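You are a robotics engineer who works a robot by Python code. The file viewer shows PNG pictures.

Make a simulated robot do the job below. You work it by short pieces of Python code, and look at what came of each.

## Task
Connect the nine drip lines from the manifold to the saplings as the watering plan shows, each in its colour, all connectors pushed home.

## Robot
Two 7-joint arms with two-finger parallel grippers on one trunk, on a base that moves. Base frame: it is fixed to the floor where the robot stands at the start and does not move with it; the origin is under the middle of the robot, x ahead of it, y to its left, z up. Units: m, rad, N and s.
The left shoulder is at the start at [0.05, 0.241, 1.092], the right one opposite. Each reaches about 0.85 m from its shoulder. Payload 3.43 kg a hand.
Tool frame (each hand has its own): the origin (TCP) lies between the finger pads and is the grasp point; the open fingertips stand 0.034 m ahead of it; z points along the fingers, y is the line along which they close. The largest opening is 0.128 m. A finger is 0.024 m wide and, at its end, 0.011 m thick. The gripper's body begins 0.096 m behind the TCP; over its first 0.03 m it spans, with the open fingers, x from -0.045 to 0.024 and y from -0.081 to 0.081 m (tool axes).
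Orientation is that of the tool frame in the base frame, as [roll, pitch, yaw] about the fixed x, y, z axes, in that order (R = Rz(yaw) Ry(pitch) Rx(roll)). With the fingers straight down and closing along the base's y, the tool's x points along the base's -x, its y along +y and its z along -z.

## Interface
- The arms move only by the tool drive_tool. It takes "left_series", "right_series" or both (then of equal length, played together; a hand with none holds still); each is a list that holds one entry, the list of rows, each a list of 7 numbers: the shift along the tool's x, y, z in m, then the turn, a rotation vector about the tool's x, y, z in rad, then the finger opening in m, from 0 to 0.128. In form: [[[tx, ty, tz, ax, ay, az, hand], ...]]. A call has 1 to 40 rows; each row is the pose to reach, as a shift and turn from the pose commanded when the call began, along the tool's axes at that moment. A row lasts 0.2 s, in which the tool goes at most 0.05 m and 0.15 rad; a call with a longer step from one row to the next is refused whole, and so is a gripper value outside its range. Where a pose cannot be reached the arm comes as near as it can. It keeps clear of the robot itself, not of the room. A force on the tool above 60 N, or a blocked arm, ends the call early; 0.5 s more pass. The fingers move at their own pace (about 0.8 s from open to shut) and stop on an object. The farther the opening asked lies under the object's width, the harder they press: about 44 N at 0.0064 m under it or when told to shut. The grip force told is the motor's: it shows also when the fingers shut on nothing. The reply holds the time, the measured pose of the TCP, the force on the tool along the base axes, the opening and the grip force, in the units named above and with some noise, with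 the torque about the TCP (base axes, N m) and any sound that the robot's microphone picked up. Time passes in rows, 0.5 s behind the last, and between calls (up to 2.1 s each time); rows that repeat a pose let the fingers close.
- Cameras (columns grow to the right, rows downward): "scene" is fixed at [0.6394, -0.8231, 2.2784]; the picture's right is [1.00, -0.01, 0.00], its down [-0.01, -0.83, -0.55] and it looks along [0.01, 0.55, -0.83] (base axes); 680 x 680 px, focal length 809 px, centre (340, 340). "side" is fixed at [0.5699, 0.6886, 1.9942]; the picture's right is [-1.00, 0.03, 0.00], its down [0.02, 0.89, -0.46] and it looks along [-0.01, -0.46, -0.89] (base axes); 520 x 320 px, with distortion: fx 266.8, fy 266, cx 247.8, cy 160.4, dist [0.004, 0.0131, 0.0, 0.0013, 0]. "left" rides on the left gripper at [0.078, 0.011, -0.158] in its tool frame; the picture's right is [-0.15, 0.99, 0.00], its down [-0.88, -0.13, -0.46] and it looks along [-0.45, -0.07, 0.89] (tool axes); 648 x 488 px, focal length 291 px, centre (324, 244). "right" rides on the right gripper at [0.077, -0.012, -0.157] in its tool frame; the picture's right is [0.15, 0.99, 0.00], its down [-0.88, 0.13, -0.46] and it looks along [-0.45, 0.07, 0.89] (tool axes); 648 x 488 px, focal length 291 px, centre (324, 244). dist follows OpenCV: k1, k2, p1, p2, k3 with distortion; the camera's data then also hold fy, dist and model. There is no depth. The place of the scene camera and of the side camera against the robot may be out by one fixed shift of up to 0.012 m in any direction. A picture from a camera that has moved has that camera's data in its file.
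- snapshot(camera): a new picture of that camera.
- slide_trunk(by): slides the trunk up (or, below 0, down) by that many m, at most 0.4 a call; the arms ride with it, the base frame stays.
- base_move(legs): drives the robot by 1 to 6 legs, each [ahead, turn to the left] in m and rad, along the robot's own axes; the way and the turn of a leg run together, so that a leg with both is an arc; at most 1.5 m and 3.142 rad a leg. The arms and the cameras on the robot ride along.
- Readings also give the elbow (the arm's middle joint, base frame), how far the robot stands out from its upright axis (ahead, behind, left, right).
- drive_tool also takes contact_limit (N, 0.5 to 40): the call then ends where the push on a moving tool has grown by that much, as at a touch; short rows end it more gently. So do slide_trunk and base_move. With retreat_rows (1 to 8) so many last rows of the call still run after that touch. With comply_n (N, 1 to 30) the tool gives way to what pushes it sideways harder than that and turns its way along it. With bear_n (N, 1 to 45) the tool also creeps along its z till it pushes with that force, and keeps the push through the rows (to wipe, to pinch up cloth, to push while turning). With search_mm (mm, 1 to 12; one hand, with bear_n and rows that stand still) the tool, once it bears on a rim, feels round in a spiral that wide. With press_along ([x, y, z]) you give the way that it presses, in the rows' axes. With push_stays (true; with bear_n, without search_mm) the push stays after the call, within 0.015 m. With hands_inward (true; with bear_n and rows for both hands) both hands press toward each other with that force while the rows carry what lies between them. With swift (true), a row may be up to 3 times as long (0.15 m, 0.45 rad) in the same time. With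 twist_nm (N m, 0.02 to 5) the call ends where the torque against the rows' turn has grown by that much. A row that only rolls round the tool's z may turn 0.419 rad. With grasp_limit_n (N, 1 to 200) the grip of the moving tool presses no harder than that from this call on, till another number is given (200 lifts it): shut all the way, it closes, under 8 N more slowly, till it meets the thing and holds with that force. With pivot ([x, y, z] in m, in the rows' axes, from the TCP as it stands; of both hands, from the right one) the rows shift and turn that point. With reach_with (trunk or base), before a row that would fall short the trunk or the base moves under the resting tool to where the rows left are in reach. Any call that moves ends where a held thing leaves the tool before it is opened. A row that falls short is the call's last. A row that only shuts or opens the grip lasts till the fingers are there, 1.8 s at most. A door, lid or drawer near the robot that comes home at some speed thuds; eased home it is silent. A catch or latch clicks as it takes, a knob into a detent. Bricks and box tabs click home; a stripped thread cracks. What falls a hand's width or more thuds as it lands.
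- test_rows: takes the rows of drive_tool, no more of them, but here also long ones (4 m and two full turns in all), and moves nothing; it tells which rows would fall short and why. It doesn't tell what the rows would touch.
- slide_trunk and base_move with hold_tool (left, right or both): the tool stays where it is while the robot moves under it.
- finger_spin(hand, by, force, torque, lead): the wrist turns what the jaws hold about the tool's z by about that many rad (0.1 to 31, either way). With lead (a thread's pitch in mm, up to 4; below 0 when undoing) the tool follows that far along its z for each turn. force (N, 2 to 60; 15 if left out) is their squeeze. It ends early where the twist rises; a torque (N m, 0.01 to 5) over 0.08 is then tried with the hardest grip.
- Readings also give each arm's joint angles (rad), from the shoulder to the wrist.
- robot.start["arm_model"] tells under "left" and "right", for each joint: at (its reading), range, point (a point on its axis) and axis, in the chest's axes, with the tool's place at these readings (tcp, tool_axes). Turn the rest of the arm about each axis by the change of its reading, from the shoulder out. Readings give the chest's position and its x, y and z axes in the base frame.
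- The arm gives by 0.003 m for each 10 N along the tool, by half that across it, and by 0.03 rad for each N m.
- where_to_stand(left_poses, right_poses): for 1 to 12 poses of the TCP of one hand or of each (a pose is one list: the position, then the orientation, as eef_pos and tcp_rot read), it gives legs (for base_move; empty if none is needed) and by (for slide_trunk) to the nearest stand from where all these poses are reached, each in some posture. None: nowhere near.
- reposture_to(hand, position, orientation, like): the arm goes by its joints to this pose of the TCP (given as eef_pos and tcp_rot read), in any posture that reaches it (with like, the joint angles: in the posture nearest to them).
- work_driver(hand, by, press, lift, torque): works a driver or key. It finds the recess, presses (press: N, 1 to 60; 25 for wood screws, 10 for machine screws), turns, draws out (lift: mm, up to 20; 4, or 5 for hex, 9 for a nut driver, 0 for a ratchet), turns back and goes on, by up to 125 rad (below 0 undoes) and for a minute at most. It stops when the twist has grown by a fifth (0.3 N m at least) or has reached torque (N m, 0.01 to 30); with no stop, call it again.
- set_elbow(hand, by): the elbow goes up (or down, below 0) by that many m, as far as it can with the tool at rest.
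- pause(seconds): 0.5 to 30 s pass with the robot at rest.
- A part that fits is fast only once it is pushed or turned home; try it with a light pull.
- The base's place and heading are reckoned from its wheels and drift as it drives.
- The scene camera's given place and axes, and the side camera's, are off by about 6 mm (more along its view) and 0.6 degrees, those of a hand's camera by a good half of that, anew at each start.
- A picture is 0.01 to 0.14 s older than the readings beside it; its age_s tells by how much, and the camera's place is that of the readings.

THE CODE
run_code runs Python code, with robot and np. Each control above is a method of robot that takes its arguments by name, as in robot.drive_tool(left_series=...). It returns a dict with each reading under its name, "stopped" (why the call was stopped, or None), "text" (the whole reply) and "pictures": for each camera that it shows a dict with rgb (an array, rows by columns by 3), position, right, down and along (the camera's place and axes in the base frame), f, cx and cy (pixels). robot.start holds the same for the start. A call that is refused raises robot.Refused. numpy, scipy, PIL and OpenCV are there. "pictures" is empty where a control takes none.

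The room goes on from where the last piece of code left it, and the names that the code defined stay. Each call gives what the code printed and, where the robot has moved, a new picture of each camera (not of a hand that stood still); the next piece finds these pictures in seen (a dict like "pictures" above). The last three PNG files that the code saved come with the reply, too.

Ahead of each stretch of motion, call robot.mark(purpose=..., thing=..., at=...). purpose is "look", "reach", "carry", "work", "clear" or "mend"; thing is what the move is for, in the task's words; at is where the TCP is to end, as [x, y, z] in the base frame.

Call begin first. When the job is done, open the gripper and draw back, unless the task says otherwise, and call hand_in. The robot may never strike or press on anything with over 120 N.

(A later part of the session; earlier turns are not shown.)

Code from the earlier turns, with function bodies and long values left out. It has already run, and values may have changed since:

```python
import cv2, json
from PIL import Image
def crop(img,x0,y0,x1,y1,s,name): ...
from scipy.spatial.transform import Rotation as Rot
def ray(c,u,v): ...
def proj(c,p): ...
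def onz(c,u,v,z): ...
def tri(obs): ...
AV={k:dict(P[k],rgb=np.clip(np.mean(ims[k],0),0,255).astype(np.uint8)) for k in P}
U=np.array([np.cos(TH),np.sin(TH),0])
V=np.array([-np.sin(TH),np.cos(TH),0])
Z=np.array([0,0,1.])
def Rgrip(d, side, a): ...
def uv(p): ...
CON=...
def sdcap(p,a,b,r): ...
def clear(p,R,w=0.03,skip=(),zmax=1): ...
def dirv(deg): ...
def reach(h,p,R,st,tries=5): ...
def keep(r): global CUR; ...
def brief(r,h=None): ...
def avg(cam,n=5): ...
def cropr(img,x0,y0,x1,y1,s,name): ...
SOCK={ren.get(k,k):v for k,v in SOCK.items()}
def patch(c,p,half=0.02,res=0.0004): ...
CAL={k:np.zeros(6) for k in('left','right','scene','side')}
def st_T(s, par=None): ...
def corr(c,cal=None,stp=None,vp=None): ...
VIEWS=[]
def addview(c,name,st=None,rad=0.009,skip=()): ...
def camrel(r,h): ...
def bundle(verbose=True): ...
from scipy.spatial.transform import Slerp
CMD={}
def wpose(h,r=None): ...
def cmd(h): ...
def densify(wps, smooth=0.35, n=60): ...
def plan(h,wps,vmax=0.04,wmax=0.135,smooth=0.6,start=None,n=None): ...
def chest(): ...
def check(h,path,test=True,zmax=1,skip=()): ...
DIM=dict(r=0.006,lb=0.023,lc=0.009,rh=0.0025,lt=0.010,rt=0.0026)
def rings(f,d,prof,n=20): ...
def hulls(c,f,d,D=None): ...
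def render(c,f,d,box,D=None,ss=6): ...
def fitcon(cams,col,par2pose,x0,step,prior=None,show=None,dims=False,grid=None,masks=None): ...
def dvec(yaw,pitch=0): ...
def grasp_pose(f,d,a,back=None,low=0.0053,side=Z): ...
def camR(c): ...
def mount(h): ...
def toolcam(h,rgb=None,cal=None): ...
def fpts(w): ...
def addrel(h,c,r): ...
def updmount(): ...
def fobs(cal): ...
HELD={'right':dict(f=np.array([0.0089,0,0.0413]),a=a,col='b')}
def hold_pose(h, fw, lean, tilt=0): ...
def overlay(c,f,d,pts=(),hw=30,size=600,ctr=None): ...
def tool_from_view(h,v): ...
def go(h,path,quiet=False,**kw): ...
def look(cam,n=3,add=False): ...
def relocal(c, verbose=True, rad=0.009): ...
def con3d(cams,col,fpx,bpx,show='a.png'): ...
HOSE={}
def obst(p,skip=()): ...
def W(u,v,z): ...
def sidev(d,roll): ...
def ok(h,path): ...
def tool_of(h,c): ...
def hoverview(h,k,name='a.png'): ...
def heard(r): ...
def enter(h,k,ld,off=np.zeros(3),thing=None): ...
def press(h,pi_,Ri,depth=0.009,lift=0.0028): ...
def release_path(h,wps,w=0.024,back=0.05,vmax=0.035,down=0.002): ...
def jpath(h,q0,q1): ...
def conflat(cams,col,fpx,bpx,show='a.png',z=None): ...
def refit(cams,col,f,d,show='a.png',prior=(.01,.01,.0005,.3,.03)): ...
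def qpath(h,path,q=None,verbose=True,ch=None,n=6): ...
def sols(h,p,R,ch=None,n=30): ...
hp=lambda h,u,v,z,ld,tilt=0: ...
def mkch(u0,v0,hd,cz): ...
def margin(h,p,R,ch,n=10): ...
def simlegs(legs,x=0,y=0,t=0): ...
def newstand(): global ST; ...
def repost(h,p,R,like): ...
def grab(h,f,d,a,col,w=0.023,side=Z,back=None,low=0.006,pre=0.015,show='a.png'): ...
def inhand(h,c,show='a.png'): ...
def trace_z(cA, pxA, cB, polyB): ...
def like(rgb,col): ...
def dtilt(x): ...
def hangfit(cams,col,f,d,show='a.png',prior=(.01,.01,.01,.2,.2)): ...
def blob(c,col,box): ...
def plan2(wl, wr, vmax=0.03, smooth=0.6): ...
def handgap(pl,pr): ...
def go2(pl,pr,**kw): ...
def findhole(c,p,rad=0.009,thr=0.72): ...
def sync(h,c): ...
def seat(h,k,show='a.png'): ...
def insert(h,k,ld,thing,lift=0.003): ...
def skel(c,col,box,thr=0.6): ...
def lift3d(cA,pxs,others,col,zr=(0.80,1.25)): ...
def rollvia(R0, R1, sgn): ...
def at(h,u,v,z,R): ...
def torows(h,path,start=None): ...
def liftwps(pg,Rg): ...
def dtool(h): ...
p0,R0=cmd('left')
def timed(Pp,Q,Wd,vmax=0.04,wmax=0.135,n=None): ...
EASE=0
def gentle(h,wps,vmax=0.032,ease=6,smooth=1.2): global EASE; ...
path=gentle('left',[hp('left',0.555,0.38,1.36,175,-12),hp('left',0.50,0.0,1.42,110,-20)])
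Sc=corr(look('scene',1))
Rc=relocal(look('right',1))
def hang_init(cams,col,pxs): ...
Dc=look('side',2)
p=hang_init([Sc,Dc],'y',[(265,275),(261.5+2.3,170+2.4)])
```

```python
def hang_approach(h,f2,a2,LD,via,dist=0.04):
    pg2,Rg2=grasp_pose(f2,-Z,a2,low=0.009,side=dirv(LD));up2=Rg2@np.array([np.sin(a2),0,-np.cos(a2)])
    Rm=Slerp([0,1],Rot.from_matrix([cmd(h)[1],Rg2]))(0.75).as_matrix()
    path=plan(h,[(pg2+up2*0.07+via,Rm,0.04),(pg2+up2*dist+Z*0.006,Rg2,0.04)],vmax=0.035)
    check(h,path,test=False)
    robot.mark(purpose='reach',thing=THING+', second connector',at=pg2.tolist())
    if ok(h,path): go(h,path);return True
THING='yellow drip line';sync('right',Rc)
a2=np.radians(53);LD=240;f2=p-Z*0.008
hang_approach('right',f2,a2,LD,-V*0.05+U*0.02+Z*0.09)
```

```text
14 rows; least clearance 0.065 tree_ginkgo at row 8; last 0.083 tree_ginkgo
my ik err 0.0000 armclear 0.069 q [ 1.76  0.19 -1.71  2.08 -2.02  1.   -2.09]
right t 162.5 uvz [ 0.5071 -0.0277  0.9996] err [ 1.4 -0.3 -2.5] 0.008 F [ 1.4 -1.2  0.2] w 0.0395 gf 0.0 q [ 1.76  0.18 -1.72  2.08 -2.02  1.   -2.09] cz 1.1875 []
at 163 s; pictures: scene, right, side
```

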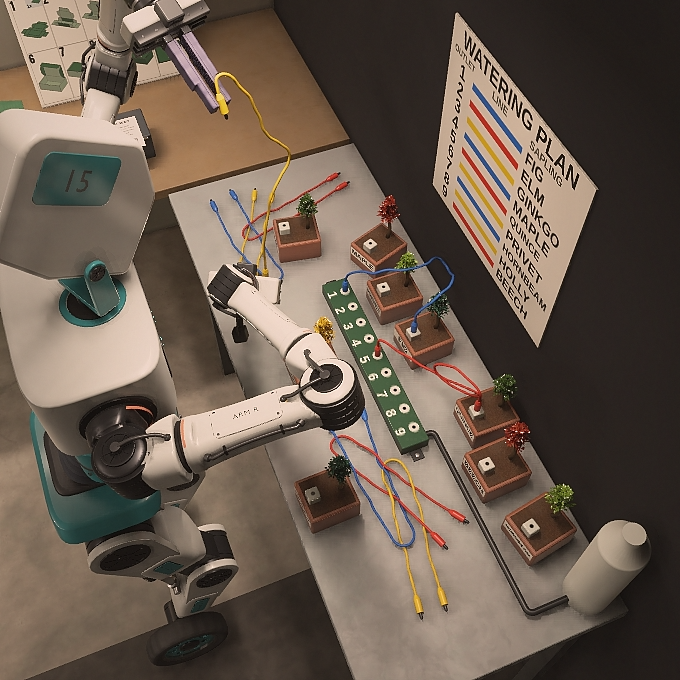

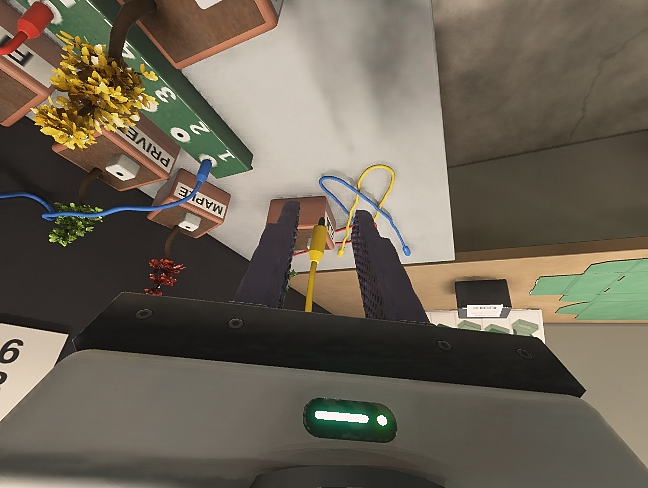

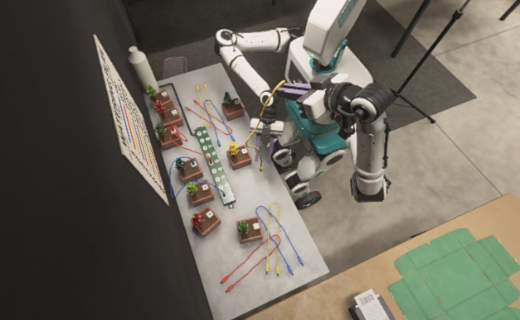

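```python
Rc1=relocal(look('right',3,add=True));Sc1=corr(look('scene',5));sync('right',Rc1)
def hangfind(cams,col,f2,show='a.png'):
    # coarse search first
    x0=np.r_[f2,0,0];g=[(i*.004,j*.004,k*.004,0,0) for i in range(-2,3) for j in range(-2,3) for k in range(-2,3)]
    x,f,d,e=fitcon(cams,col,lambda x:(x[:3],dtilt(x[3:])),x0,[3e-4]*3+[.02,.02],prior=[.02,.02,.02,.06,.06],show=show,grid=g)
    print('f',uv(f),'d',uv(d),'err',round(e,3));return f,d
f2,d2=hangfind([Rc1,Sc1],'y',f2)
```

```text
right 3 {'m2': (0.0, -0.9), 'maple': (0.1, -0.6), 'privet': (0.1, -0.6)}
relocal right 3 [ 0.1  0.3  0.3  1.2 -0.1 -0.2] res 0.14
f [0.5355 0.0218 0.9595] d [-0.0707  0.0108 -0.9974] err 0.07
at 170 s; pictures: a.png
```

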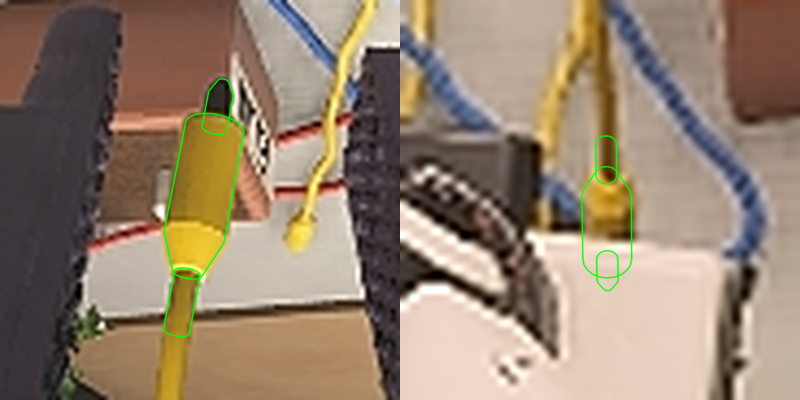

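```python
Rc1=relocal(look('right',3));Sc1=corr(look('scene',5));sync('right',Rc1)
def handmask(c,hands=('left','right')):
    m=np.ones(c['rgb'].shape[:2],np.uint8)
    for h in hands:
        p,R=wpose(h);box=np.array([(x,y,z) for x in(-.03,.03) for y in(-.087,.087) for z in(-.1,-.165)])
        cv2.fillConvexPoly(m,cv2.convexHull(np.round(proj(c,p+box@R.T)).astype(np.int32)),0)
    return m.astype(np.float32)
mk=np.ones((680,680),np.float32);mk[276:]=0
for cams,ms in(([Rc1,Sc],None),([Rc1,Sc1],[None,mk])):
    x,f,d,e=fitcon(cams,'y',lambda x:(x[:3],dtilt(x[3:])),np.r_[f2,-0.07,0],[3e-4]*3+[.02,.02],prior=[.02,.02,.02,.06,.06],show='a.png',masks=ms);print(uv(f),uv(d),e)
```

```text
relocal right 3 [ 0.1  0.3  0.3  1.2 -0.1 -0.2] res 0.14
[0.5371 0.0251 0.957 ] [-0.0776 -0.0108 -0.9969] 0.059389442035375516
[0.5327 0.0168 0.9618] [-0.0928 -0.0357 -0.995 ] 0.0328918950622685
at 173 s; pictures: a.png
```

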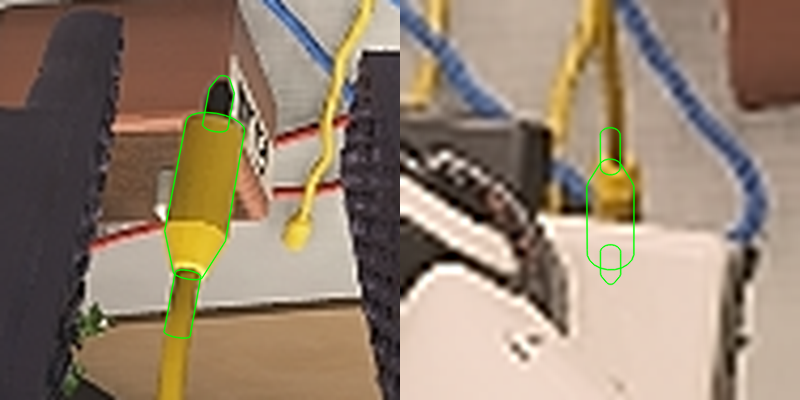

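```python
def sdim(s): return {k:v*s for k,v in DIM.items()}
def hangfit2(cams,col,f,d,masks=None,show='a.png',grid=None):
    x0=np.r_[f,(d@U)/-d[2],(d@V)/-d[2],1.0]
    x,f,d,e=fitcon(cams,col,lambda x:(x[:3],dtilt(x[3:5]),sdim(x[5])),x0,[3e-4]*3+[.02,.02,.02],prior=[.02,.02,.02,.06,.06,.1],show=show,masks=masks,grid=grid)
    print('f',uv(f),'d',uv(d),'scale',x[5].round(3),'err',round(e,3));return f,d
fa,da=hangfit2([Rc1,Sc],'y',f2,d2,show=None);fb,db=hangfit2([Rc1,Sc1],'y',f2,d2,masks=[None,mk],show='b.png')
f2=(fa+fb)/2;d2=(da+db)/np.linalg.norm(da+db)
def hang_grab(h,f2,d2,a2,LD,col):
    pg2,Rg2=grasp_pose(f2,d2,a2,low=0.009,side=dirv(LD))
    path=plan(h,[(pg2,Rg2,0.028)],vmax=0.014)+[(pg2,Rg2,0.028),(pg2,Rg2,0),(pg2,Rg2,0)]
    r=go(h,path);c=relocal(look(h,3));p,R=tool_of(h,c);ft=R.T@(f2-p);dt=R.T@d2
    HELD[h]=dict(f=ft*[1,0,1],a=np.arctan2(dt[2],dt[0]),col=col);print('in hand',ft*1000,np.degrees(HELD[h]['a']).round(1));inhand(h,c,'a.png');sync(h,c);return r
if np.linalg.norm(fa-fb)<0.008: r=hang_grab('right',f2,d2,a2,LD,'y')
```

```text
f [0.5397 0.0305 0.9534] d [-0.059   0.0341 -0.9977] scale 1.105 err 0.02
f [0.5361 0.0237 0.9577] d [-0.0622  0.0291 -0.9976] scale 1.072 err 0.015
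at 173 s; pictures: b.png
```

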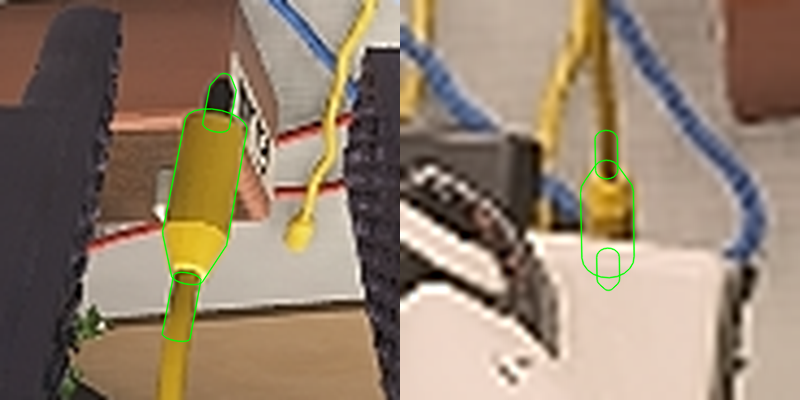

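```python
sA=corr(dict(AV['scene'],name='scene'));sB=dict(AV['side'],name='side')
def samp(c,Pw,img): q=proj(c,Pw).astype(np.float32);return cv2.remap(img,q[None,:,0],q[None,:,1],cv2.INTER_CUBIC)[0]
def feat(rgb,sig):
    x=rgb.astype(np.float32);x=cv2.GaussianBlur(x,(0,0),sig) if sig else x;return x
def gridp(c,hu,hv,z,st=0.003):
    return np.array([np.r_[(c+U*i+V*j)[:2],z] for i in np.arange(-hu,hu+1e-9,st) for j in np.arange(-hv,hv+1e-9,st)])
patches=[gridp(SOCK[f'm{i}']-U*0.008,0.022,0.024,0.83) for i in(3,4,5,6,7,8,9)]
for k in('BL1','BL2','RB1','BA1','BA2','YA1','RA1','RA2','YB1','YB2','BC1','RC1','RC2','YC1','YC2'):
    t,b=CON[k];p_=onz(sA,*proj(dict(AV['scene']),(t+b)/2-Z*0.004),0.806);patches.append(gridp(p_,0.024,0.024,0.806))
fa_=feat(sA['rgb'],1.3);fb_=feat(sB['rgb'],0)
def nz(x): x=x-x.mean(0);return x/np.sqrt((x**2).mean())
ref=[nz(samp(sA,Pw,fa_)) for Pw in patches]
def rs(x):
    c=corr(sB,cal=x);return np.concatenate([(nz(samp(c,Pw,fb_))-r_).ravel()*0.15 for Pw,r_ in zip(patches,ref)]+[x/np.array([.008]*3+[.011]*3)])
x=np.array([0,0,0,-0.009,0.0086,0])
for it in range(12):
    r0=rs(x);J=np.stack([(rs(x+e*1e-3)-rs(x-e*1e-3))/2e-3 for e in np.eye(6)],1);x=x-np.linalg.lstsq(J,r0,rcond=None)[0]
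CAL['side']=x;print(x,np.mean(rs(x)**2)/0.0225)
Dc=corr(look('side',8))
Image.fromarray(np.hstack([overlay(Dc,ff,db,[SOCK['m2'],SOCK['ginkgo']],hw=16,size=500) for ff in(fa,fb)])).save('a.png')
```

```text
[-0.0016 -0.0016  0.0056 -0.0097  0.0087  0.0015] 0.3250751621299581
at 173 s; pictures: a.png
```

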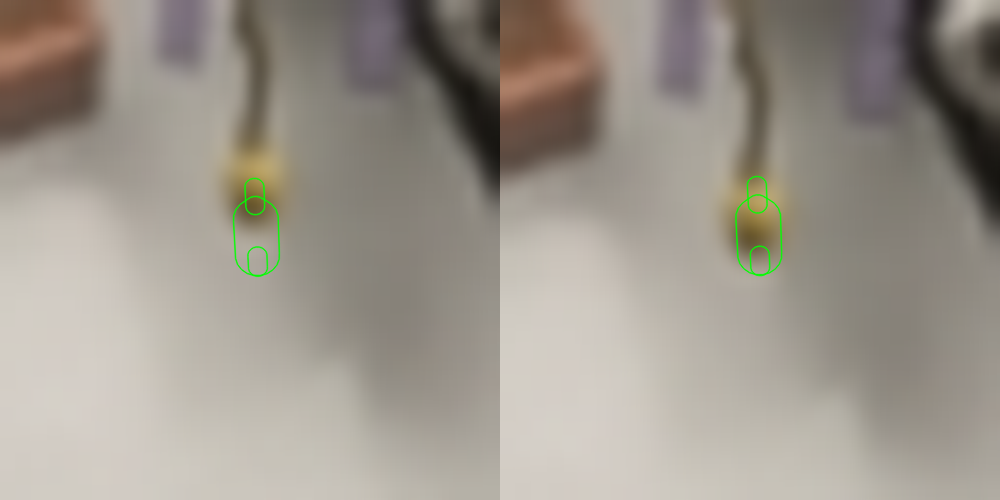

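```python
def wtri(items):
    A=np.zeros((3,3));b=np.zeros(3)
    for c,px,s in items:
        o,d=ray(c,*px);M=(np.eye(3)-np.outer(d,d))/s**2;A+=M;b+=M@o
    p=np.linalg.solve(A,b);return p,[(proj(c,p)-px).round(1) for c,px,s in items]
def centroid(c,col,p,rad):
    u,v=proj(c,p);x0,y0=int(u)-rad-2,int(v)-rad-2;im=c['rgb'][y0:y0+2*rad+5,x0:x0+2*rad+5].astype(np.float32)
    R_,G,B=im[...,0],im[...,1],im[...,2];m=im.max(-1)+15
    s={'y':(np.minimum(R_,G*1.15)-B)/m,'b':(B-R_)/m,'r':(R_-np.maximum(G,B))/m}[col];s=s-np.median(s);s=np.clip(s-0.4*s.max(),0,None)
    yy,xx=np.mgrid[y0:y0+s.shape[0],x0:x0+s.shape[1]];return np.array([(s*xx).sum()/s.sum(),(s*yy).sum()/s.sum()])
mid=fb-db*0.0155;cs_=centroid(Dc,'y',mid,4);print(cs_,proj(Dc,mid))
m_,e=wtri([(Rc1,proj(Rc1,mid),0.0005),(Sc1,proj(Sc1,mid),0.0015),(Dc,cs_,0.0015)]);print(uv(m_),e)
d2=db;f2=m_+d2*0.0145
r=hang_grab('right',f2,d2,a2,LD,'y')
```

```text
[260.8393 168.2228] [261.062  169.2714]
[0.5358 0.0203 0.9749] [array([-0.2,  0.1]), array([-0.2,  0.7]), array([0.2, 0.2])]
right t 175.3 uvz [0.5278 0.0033 0.9986] err [1.1 1.9 0.8] 0.005 F [ 0.4  0.1 -0.9] w 0.0118 gf 44.6 q [ 1.72  0.13 -1.7   1.91 -1.92  0.93 -2.21] cz 1.1875 []
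relocal right 4 [ 0.5 -0.1  0.8  1.  -1.5 -0.5] res 0.13
in hand [ 7.1351 -0.1728 42.4251] 53.2
at 177 s; pictures: scene, right, side, a.png
```

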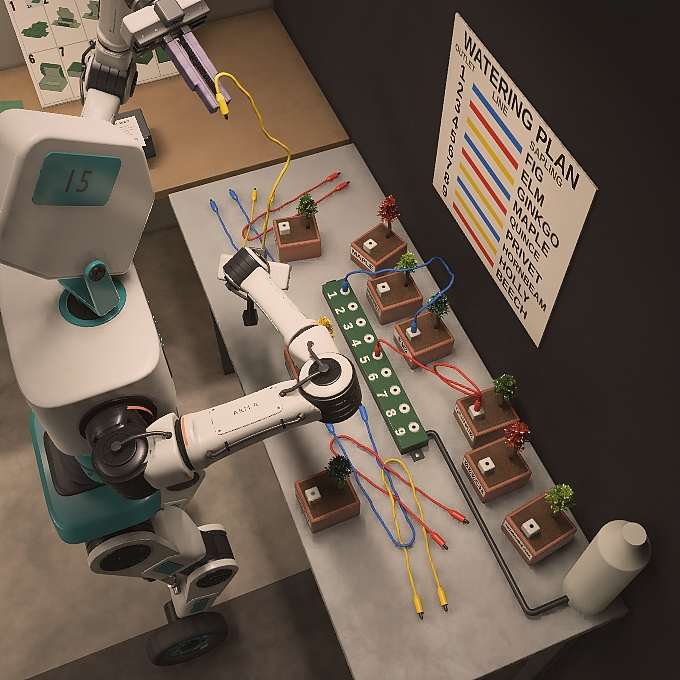

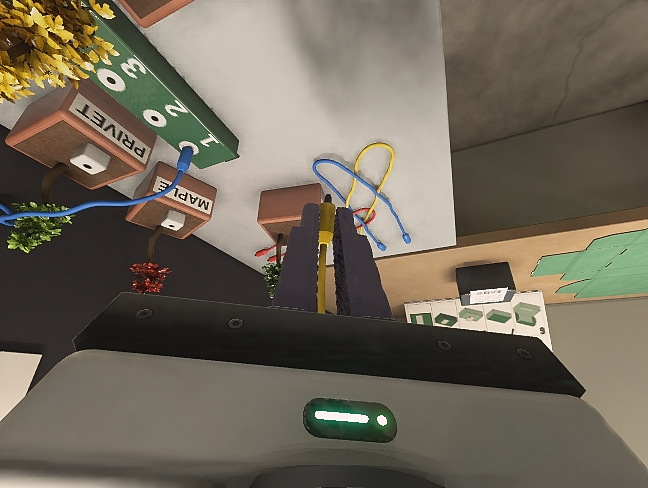

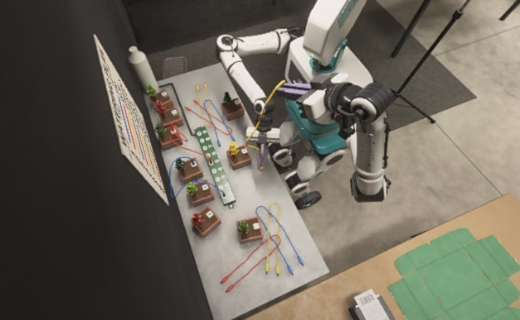

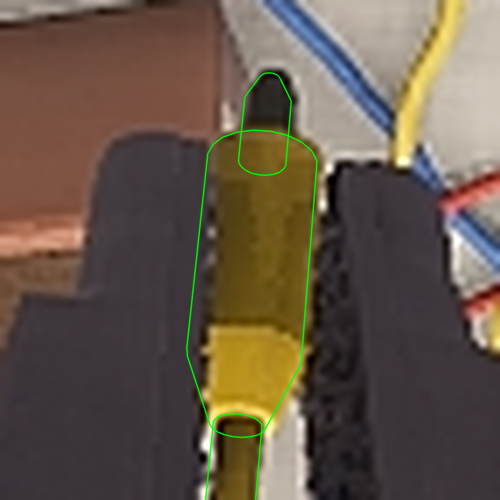

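```python
CMD.pop('left',None);HELD['right']['f']=HELD['right']['f']+np.array([0,0.0003,0])
HOSE['rb']=[SOCK['m5']+Z*0.035,W(0.72,-0.17,0.89),W(0.76,-0.24,0.90),W(0.80,-0.31,0.885)]
LDR=228
wl=[hp('left',0.56,0.04,1.41,120,-18),hp('left',0.72,0.04,1.30,145,-8),hp('left',0.78,0.01,1.21,155,-3),hp('left',0.79,0.0,1.17,158,0)]
wr=[hp('right',0.56,-0.01,1.08,232,0),hp('right',0.67,-0.20,1.08,LDR,0),(*hold_pose('right',SOCK['m6']+Z*0.09-V*0.006-U*0.004,LDR),0),(*hold_pose('right',SOCK['m6']+Z*0.026,LDR),0)]
pl,pr=plan2(wl,wr,vmax=0.03,smooth=0.5);handgap(pl,pr);check('left',pl,test=False);check('right',pr,test=False)
robot.mark(purpose='carry',thing='yellow drip line to outlet 6 and the privet',at=hold_pose('right',SOCK['m6'],LDR)[0].tolist())
def hoverview(h,k,name='a.png',other=True):
    v=look(h,3,add=True);c=relocal(v,rad=0.009);p,R=tool_of(h,c);H=HELD[h];fw=p+R@H['f'];dw=R@dtool(h)
    print('f-sock',uv(fw-SOCK[k])*1000,'dir',uv(dw))
    Sc=corr(look('scene',5));t=[overlay(c,fw,dw,[SOCK[k]],hw=42,size=500),overlay(Sc,fw,dw,[SOCK[k]],hw=20,size=500)];co=None
    if other:
        co=relocal(look('left' if h=='right' else 'right',3));u_,v_=proj(co,fw)
        if 0<u_<648 and 0<v_<488:t.append(overlay(co,fw,dw,[SOCK[k]],hw=25,size=500))
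    Image.fromarray(np.hstack(t)).save(name);sync(h,c);return c,Sc,co
r=go2(pl,pr)
if r: Rc,Sc,Lc=hoverview('right','m6')
```

```text
hand gap 0.174 tcp dist [0.44 0.38 0.33 0.32 0.33 0.34 0.36 0.37 0.38 0.39]
20 rows; least clearance 0.126 wall at row 19; last 0.126 wall
my ik err 0.0000 armclear 0.182 q [ 1.9   0.66 -1.39  1.44  1.52 -1.39  0.42]
20 rows; least clearance 0.011 rb at row 18; last 0.017 rb
my ik err 0.0000 armclear 0.061 q [ 1.5   0.66 -1.81  1.74 -1.93  0.7  -2.72]
left t 183.0 uvz [0.7669 0.0111 1.2067] err [0.2 1.7 0.2] F [0.1 0.4 0.4] w 0.0115 q [ 1.81  0.64 -1.25  1.44  1.44 -1.46  0.42]
right t 183.0 uvz [ 0.7042 -0.2206  0.8933] err [ 2.7  0.9 -1.4] F [-0.6 -0.3 -0.2] w 0.0118 q [ 1.46  0.67 -1.76  1.73 -1.94  0.72 -2.75]
[]
right 6 {'m2': (-0.1, 0.2), 'm3': (-0.0, 0.2), 'm4': (-0.0, 0.3), 'm6': (0.1, 0.3), 'm7': (0.3, 0.1), 'ginkgo': (0.0, 0.3)}
relocal right 6 [ 0.2 -0.1 -0.  -0.4  0.1  0.7] res 0.09
f-sock [ 1.6968 -0.822  23.9196] dir [-0.0025  0.001  -1.    ]
relocal left 3 [-0.2 -0.3 -0.2  0.   1.5  0.8] res 0.1
at 183 s; pictures: scene, right, left, side, a.png
```

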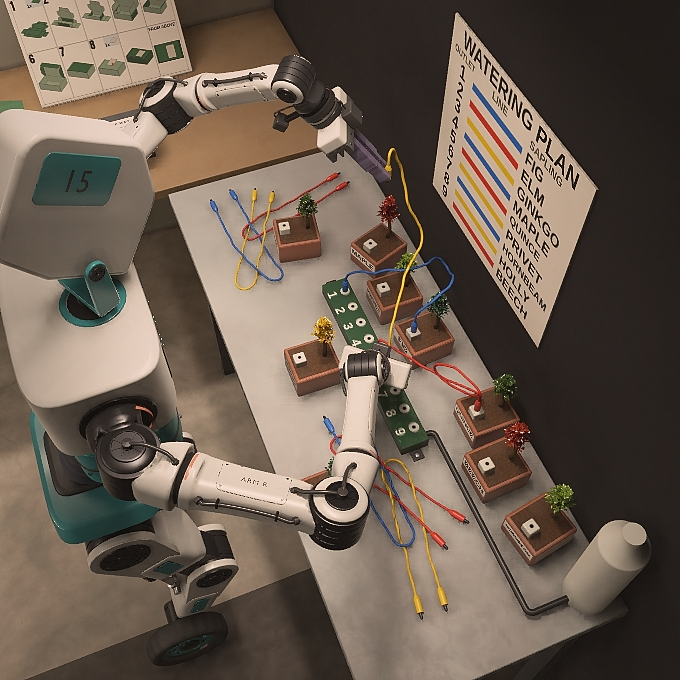

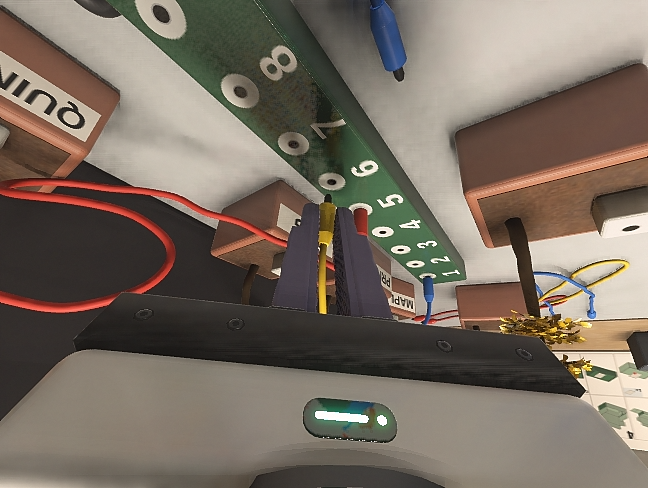

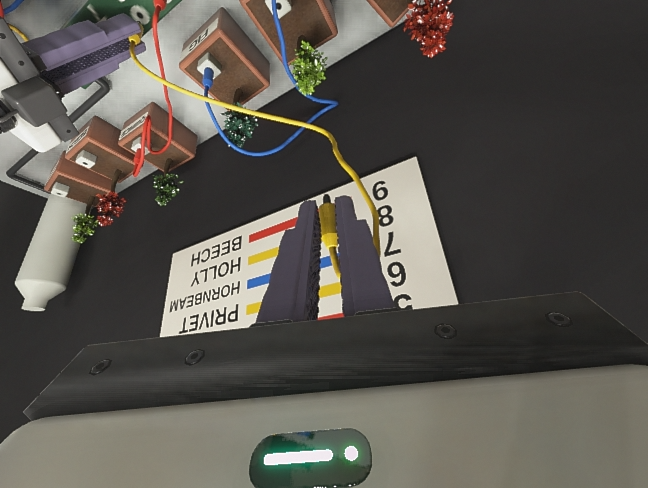

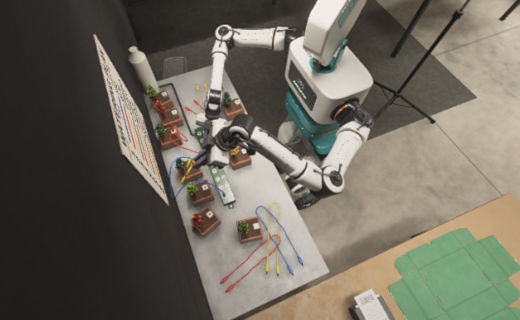

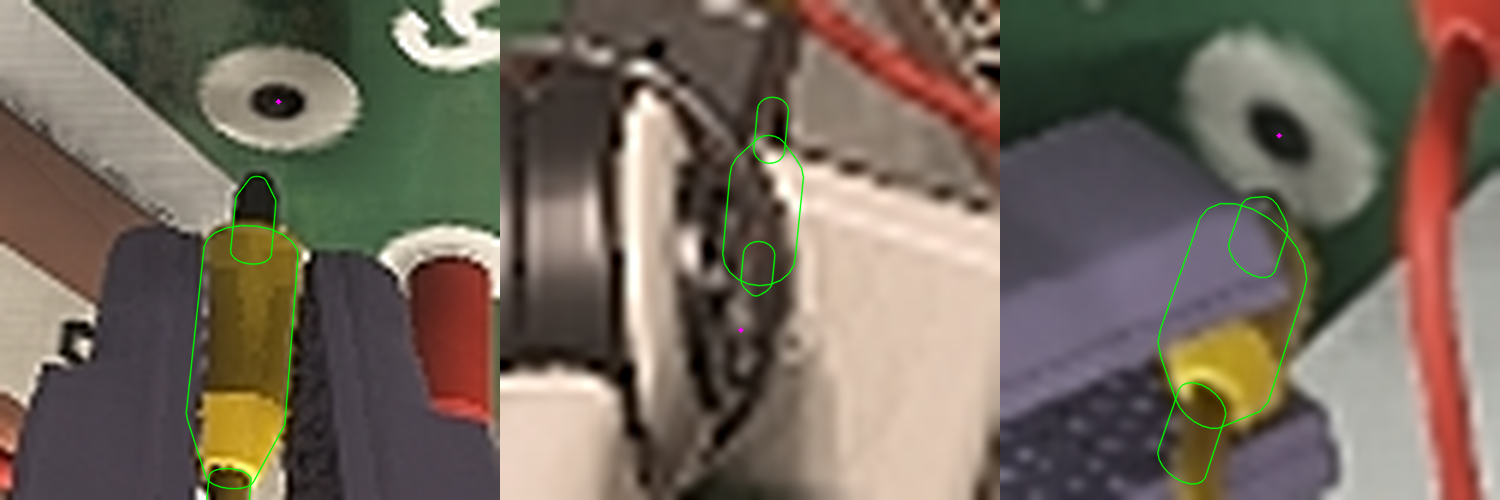

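```python
def deeper(h,mm):
    v=HELD[h]['f']-toolcam(h)['position'];v/=np.linalg.norm(v);HELD[h]['f']=HELD[h]['f']+v*[1,0,1]*mm/1000
deeper('right',1.2)
insert('right','m6',LDR,'yellow drip line connector into outlet 6',lift=0.004)
```

```text
right t 185.2 uvz [ 0.7009 -0.2218  0.8756] err [0.  0.5 1.2] 0.006 F [ 1.4 -0.6  2.6] w 0.0118 gf 43.7 q [ 1.43  0.66 -1.77  1.72 -1.99  0.7  -2.72] cz 1.1873 []
right t 187.9 uvz [ 0.7009 -0.2231  0.8689] err [ 0.  -0.8 -4.5] 0.003 F [ 3.5  1.5 -5.4] w 0.0118 gf 44.1 q [ 1.42  0.66 -1.77  1.71 -1.98  0.69 -2.74] cz 1.1858 ['heard: snap']
seated
at 188 s; pictures: scene, right, side
```

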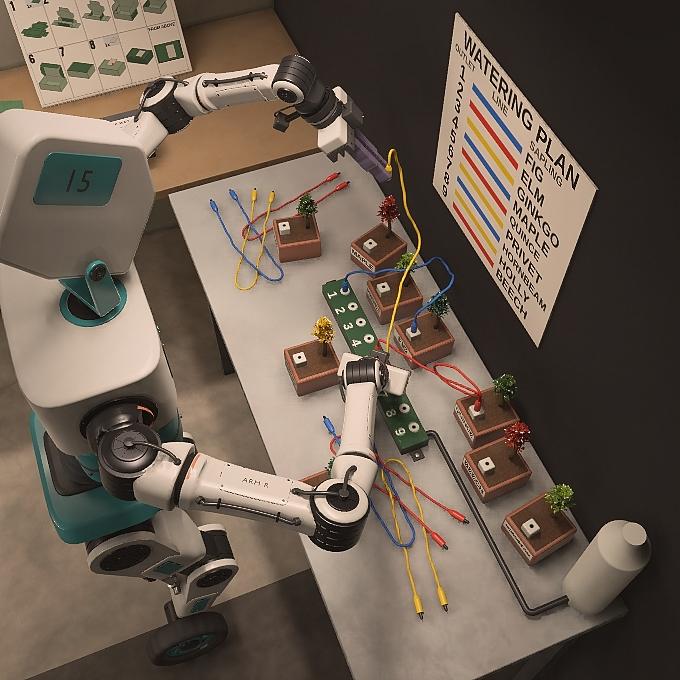

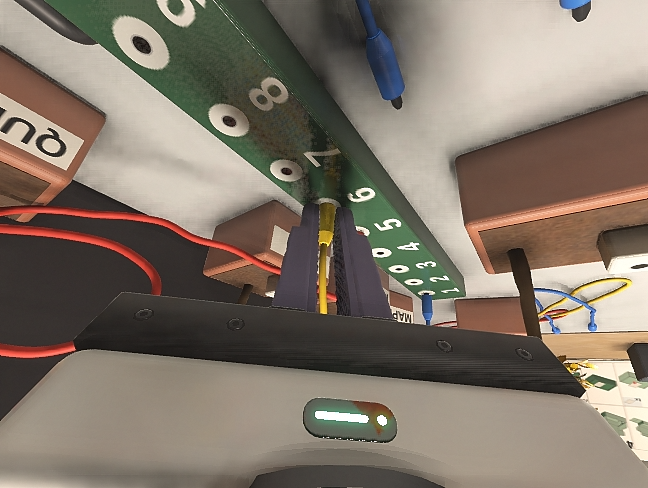

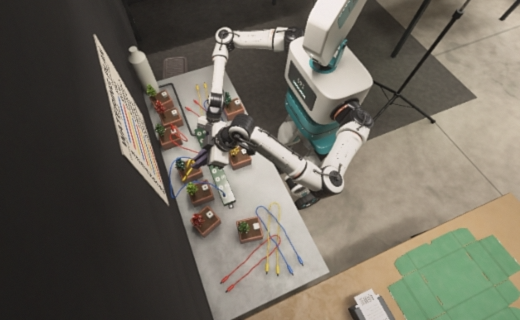

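```python
p,R=cmd('right')
Rw=Rgrip(-Z,dirv(212),np.radians(58));pw=W(0.63,-0.38,1.11)
path=release_path('right',[(p-R[:,2]*0.09+Z*0.03,R,0.03),(pw,Rw,0.035)],back=0.04,down=0.004)
robot.mark(purpose='clear',thing='yellow drip line connector in outlet 6',at=pw.tolist())
check('right',path[3:],test=False,skip=('plug_m6',))
if ok('right',path): r=go('right',path)
Lc=relocal(look('left',2));sync('left',Lc);LDL=174;s=SOCK['privet']
wps=[hp('left',0.79,-0.04,1.08,168,0),(*hold_pose('left',s+Z*0.09-V*0.032-U*0.004,LDL),0),(*hold_pose('left',s+Z*0.03-V*0.03-U*0.003,LDL),0)]
path=plan('left',wps,vmax=0.026,smooth=0.45);ph=hold_pose('left',s+Z*0.024,LDL)
path+=plan('left',[(*ph,0)],vmax=0.012,start=path[-1][:2])
check('left',path,test=False)
robot.mark(purpose='carry',thing='yellow drip line to the privet',at=hold_pose('left',s,LDL)[0].tolist())
if ok('left',path):
    r=go('left',path);Lc,Sc,Rc=hoverview('left','privet')
```

```text
9 rows; least clearance 0.022 tree_holly at row 0; last 0.126 tree_holly
my ik err 0.0000 armclear 0.064 q [ 1.89  1.14 -1.5   2.07 -1.51  1.3  -2.72]
right t 191.3 uvz [ 0.628  -0.3811  1.1095] err [-2.  -1.1 -0.5] 0.006 F [ 0.   0.1 -0.6] w 0.0378 gf 0.0 q [ 1.9   1.15 -1.53  2.08 -1.5   1.29 -2.72] cz 1.187 []
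relocal left 5 [ 0.3 -1.1  0.2 -1.8  0.2  0.8] res 0.13
16 rows; least clearance 0.027 tree_privet at row 14; last 0.027 tree_privet
my ik err 0.0000 armclear 0.105 q [ 1.4   0.6  -1.53  1.7   0.86 -1.2   1.1 ]
left t 194.8 uvz [ 0.7568 -0.0311  0.9386] err [ 0.3 -1.2 -2.4] 0.002 F [ 0.2  0.3 -0.2] w 0.0115 gf 44.5 q [ 1.44  0.6  -1.58  1.7   0.88 -1.17  1.12] cz 1.1856 []
left 6 {'m2': (2.5, -0.6), 'm3': (1.9, -0.7), 'm4': (1.5, -0.7), 'm7': (0.6, -0.8), 'maple': (2.8, 0.1), 'privet': (2.1, -0.0)}
relocal left 6 [ 0.9 -1.2 -0.8 -1.4 -0.6  0.5] res 0.16
f-sock [ 0.6599 -1.0238 21.176 ] dir [ 0.0015 -0.0011 -1.    ]
relocal right 11 [-0.7  0.1  0.2 -1.4  1.3 -1.5] res 0.11
at 195 s; pictures: scene, right, left, side, a.png
```

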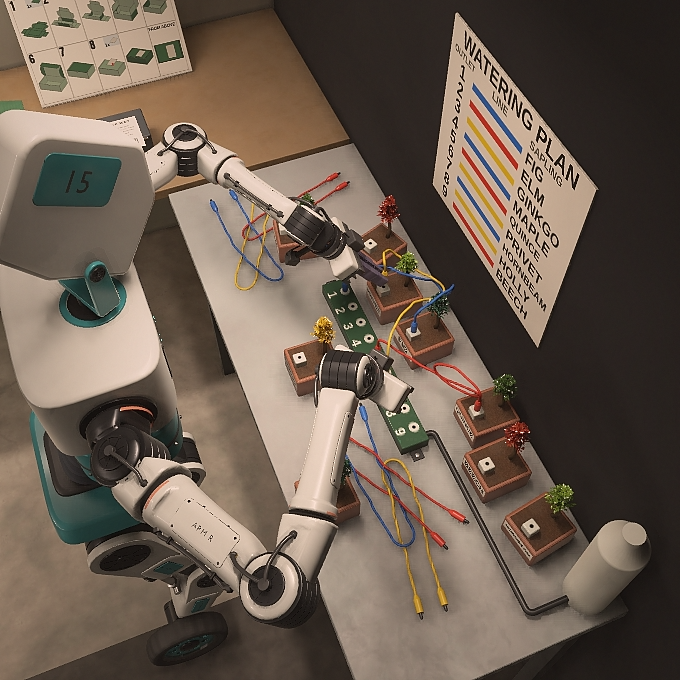

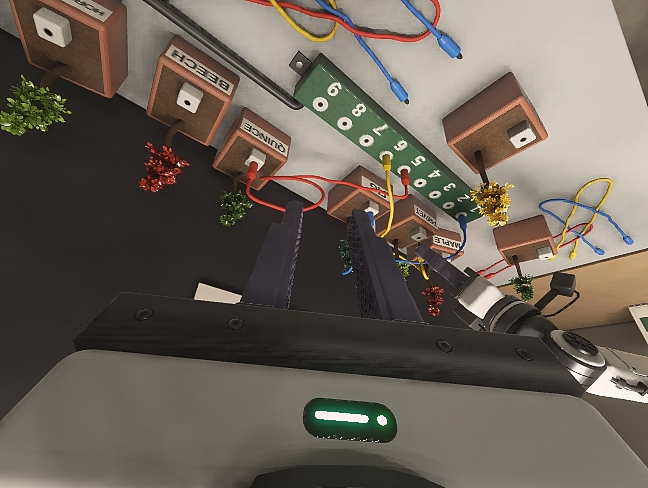

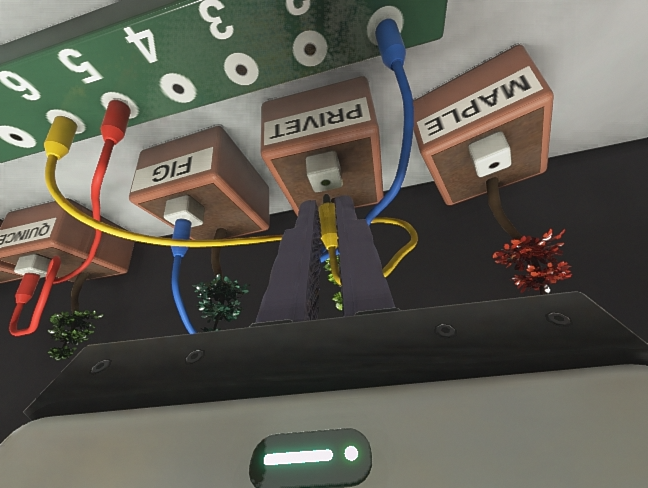

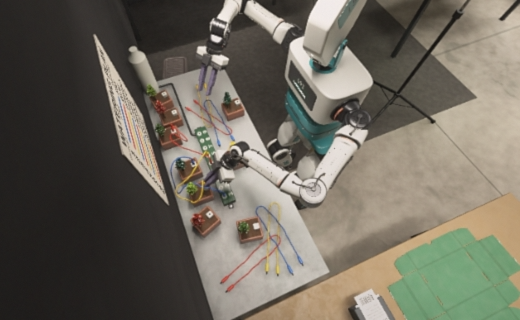

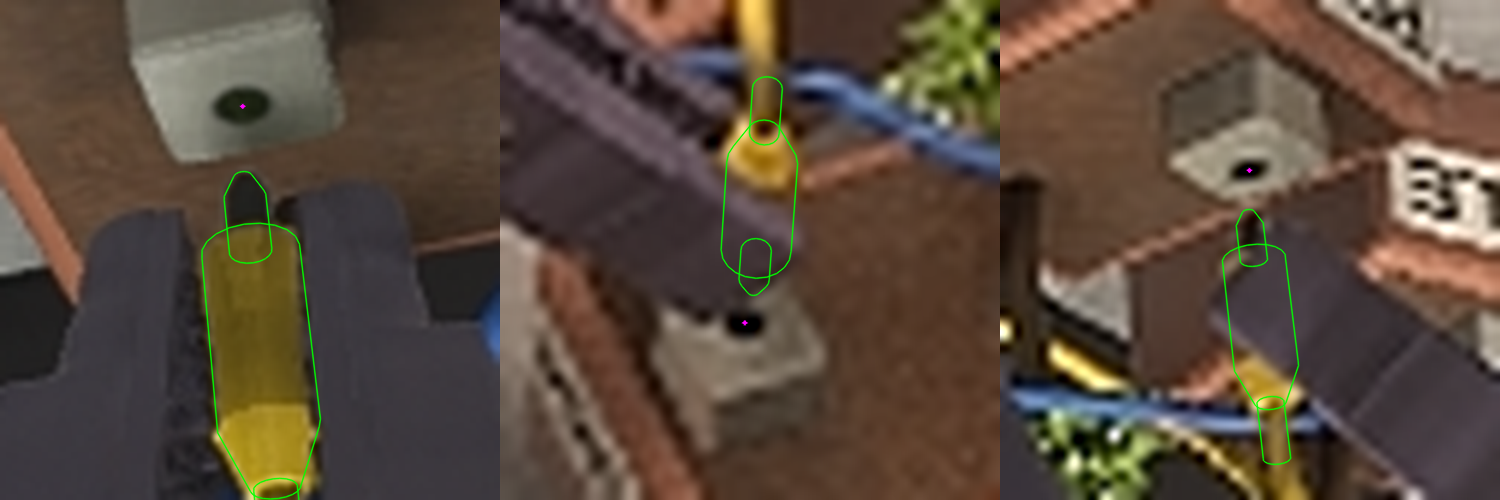

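```python
insert('left','privet',LDL,'yellow drip line connector into the privet',lift=0.004)
```

```text
left t 196.6 uvz [ 0.7555 -0.0304  0.9238] err [-1.  -0.4  1.8] 0.004 F [ 0.5 -0.3  2.9] w 0.0115 gf 44.2 q [ 1.41  0.6  -1.59  1.7   0.84 -1.15  1.13] cz 1.1856 []
left t 199.4 uvz [ 0.7562 -0.0283  0.9184] err [-0.3  1.7 -2.6] 0.009 F [ 1.   0.7 -5.7] w 0.0115 gf 43.6 q [ 1.41  0.6  -1.6   1.68  0.85 -1.14  1.13] cz 1.187 ['heard: snap']
seated
at 199 s; pictures: scene, left, side
```

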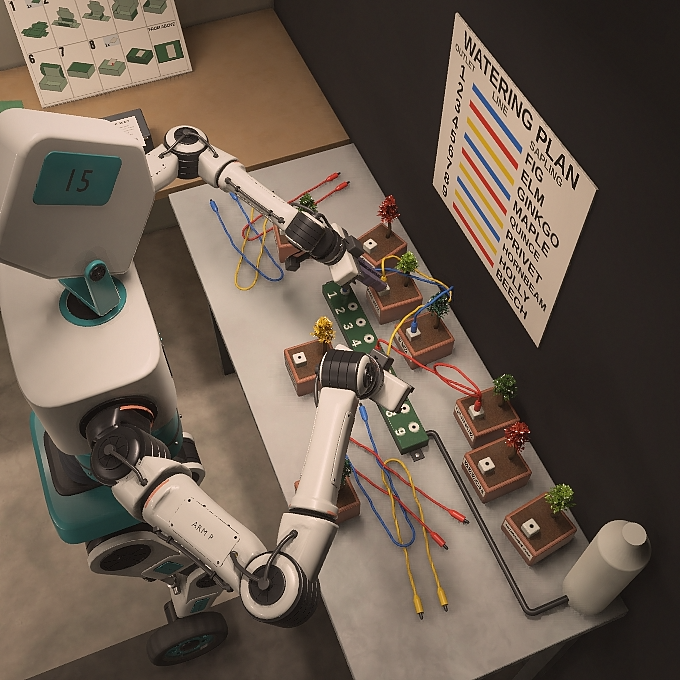

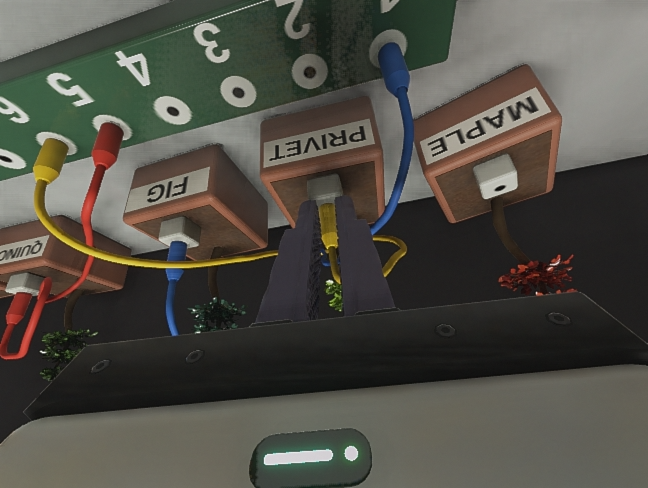

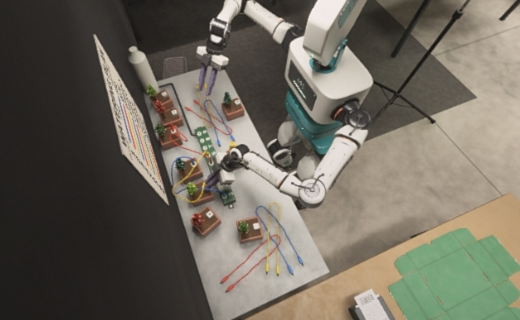

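```python
Sc=corr(look('scene',5));Rc=relocal(look('right',3));S0=corr(VIEWS[0])
f,d=conflat([Sc,Rc],'b',(212.5,202),(216.5,211))
a=np.radians(60);pg,Rg=grasp_pose(f,d,a);Hn=dict(f=Rg.T@(f-pg),a=a,col='b');print(clear(pg,Rg,0.026,zmax=-0.03))
p,R=cmd('left')
for sg in(1,-1):
    Rm,t=rollvia(R,Rg,sg)
    if abs(t)>3.6:continue
    app=release_path('left',[(p-R[:,2]*0.10+Z*0.03,R,0.03),(W(0.56,0.18,1.08),Rm,0.028),(pg+Z*0.05,Rg,0.028)],back=0.04,down=0.004)
    print(t);o=qpath('left',app+[(pg,Rg,0)],n=5);check('left',app[3:],test=False,skip=('plug_privet',))
Hs=HELD['left'];HELD['left']=Hn
for ld in(85,90,95,100,105):
    ph,Rh=hold_pose('left',SOCK['m4'],ld);print(ld,clear(ph,Rh,0.024,zmax=-0.01),clear(ph,Rh,0.024,zmax=-0.01,skip=('plug_m1','plug_privet')))
wps=[(pg+Z*0.03,Rg,0),hp('left',0.52,0.38,0.93,86,72),hp('left',0.53,0.24,1.07,88,35),hp('left',0.54,0.05,1.16,92,0)]
w5=[hp('left',0.69,-0.06,1.05,92,0),(*hold_pose('left',SOCK['m4']+Z*0.02,92),0)]
qpath('left',plan('left',wps+w5,start=(pg,Rg)),q=o[-1,:7],n=6);HELD['left']=Hs
```

```text
relocal right 10 [-0.7  0.1  0.2 -1.5  1.3 -1.6] res 0.14
f [0.5195 0.4147 0.8066] yaw,pitch [92.6  0. ] err 0.012
(np.float64(0.021830026922202206), 'pot_elm')
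1.8082385891451545
[[ 0.    1.39  0.6  -1.59  1.68  0.83 -1.14  1.13  0.    0.1 ]
 [ 5.    1.55  0.71 -1.46  1.96  1.01 -1.4   1.13  0.    0.18]
 [11.    1.93  0.94 -1.68  2.17  1.33 -1.79  0.5   0.    0.15]
 [17.    1.9   1.1  -2.08  2.16  1.07 -1.89 -0.17  0.    0.18]
 [23.    1.35  1.01 -2.11  1.75  0.69 -1.79 -0.52  0.    0.07]] maxerr 0.0 minclear 0.07
20 rows; least clearance 0.041 tree_ginkgo at row 0; last 0.052 table
my ik err 0.0000 armclear 0.098 q [ 1.51  1.08 -2.14  1.87  0.73 -1.86 -0.57]
85 (np.float64(-0.00626213864488901), 'plug_privet') (np.float64(0.006082303601480942), 'tree_privet')
90 (np.float64(-0.0002810742132214857), 'plug_privet') (np.float64(0.014626944180580668), 'tree_privet')
95 (np.float64(0.0019804103769313908), 'plug_privet') (np.float64(0.02292734512639946), 'tree_privet')
100 (np.float64(0.008464450718527188), 'plug_privet') (np.float64(0.026883592836863764), 'tree_privet')
105 (np.float64(0.014908897911787813), 'plug_privet') (np.float64(0.025372733165616675), 'tree_ginkgo')
[[ 0.    1.37  1.06 -2.05  1.81  0.68 -1.82 -0.56  0.    0.08]
 [ 4.    1.7   1.37 -1.71  2.11  1.09 -1.91 -0.98  0.    0.22]
 [ 9.    2.08  1.22 -1.59  1.83  1.91 -1.93 -0.92  0.    0.22]
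 [14.    1.95  1.01 -1.48  1.7   2.2  -1.56 -0.72  0.    0.2 ]
 [19.    1.63  0.64 -1.47  1.37  1.97 -1.35 -0.83  0.    0.18]
 [24.    1.32  0.48 -1.45  1.21  1.77 -1.16 -0.92  0.    0.12]] maxerr 0.0 minclear 0.085
at 199 s; pictures: a.png
```

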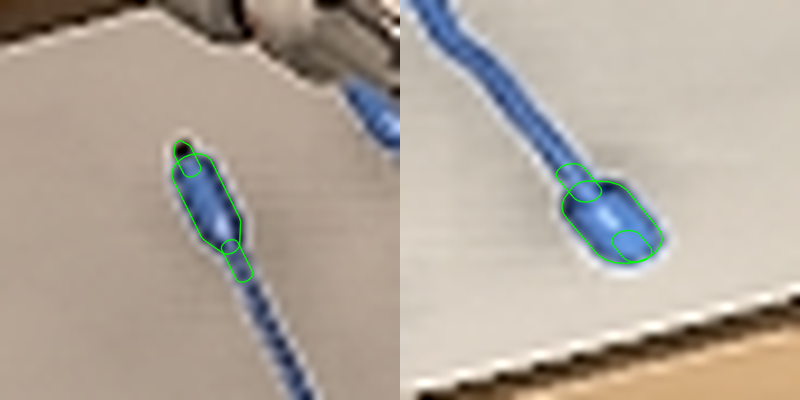

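```python
HOSE.clear();THING='blue drip line'
Rm,t=rollvia(R,Rg,1)
app=release_path('left',[(p-R[:,2]*0.10+Z*0.03,R,0.03),(W(0.56,0.18,1.08),Rm,0.028),(pg+Z*0.05,Rg,0.028)],back=0.04,down=0.004)
robot.mark(purpose='clear',thing='yellow drip line connector in the privet',at=app[6][0].tolist())
def go_split(h,path,i,**mark):
    # one flowing path, marked anew part way
    go(h,path[:i]);robot.mark(**mark);return go(h,path[i:])
if ok('left',app):
    p,R=cmd('left')
    first=release_path('left',[(p-R[:,2]*0.10+Z*0.03,R,0.03)],back=0.04,down=0.004);go('left',first)
    robot.mark(purpose='reach',thing='blue drip line, first connector',at=pg.tolist())
    r=go('left',plan('left',[(W(0.56,0.18,1.08),Rm,0.028),(pg+Z*0.05,Rg,0.028)]))
    Lc1=relocal(look('left',3,add=True));sync('left',Lc1)
    f,d=refit([Lc1,Sc],'b',f,d,show='b.png')
    r=grab('left',f,d,a,'b',w=0.026,back=0.017)
```

```text
left t 201.6 uvz [ 0.6973 -0.0233  1.0323] err [0.6 0.4 1.4] 0.008 F [0.5 0.9 0. ] w 0.0294 gf 0.0 q [ 1.59  0.71 -1.48  1.97  1.03 -1.4   1.18] cz 1.1871 []
left t 205.7 uvz [0.5191 0.376  0.8801] err [-2.1 -0.4  1.5] 0.004 F [-0.4  0.4 -0.6] w 0.0289 gf 0.1 q [ 1.66  1.04 -2.32  1.88  0.81 -1.82 -0.52] cz 1.1834 []
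left 0 {}
f [0.5203 0.4163 0.8067] yaw,pitch [92.5  0.9] err 0.031
left t 207.6 uvz [0.5219 0.3749 0.8266] err [-0.1 -0.7 -0.9] 0.004 F [0.1 0.1 0.7] w 0.0115 gf 43.8 q [ 1.44  0.96 -2.25  1.74  0.76 -1.76 -0.45] cz 1.1865 []
in hand [ 1.8534  0.8501 45.6269] 60.2
at 208 s; pictures: scene, left, side, b.png, a.png
```

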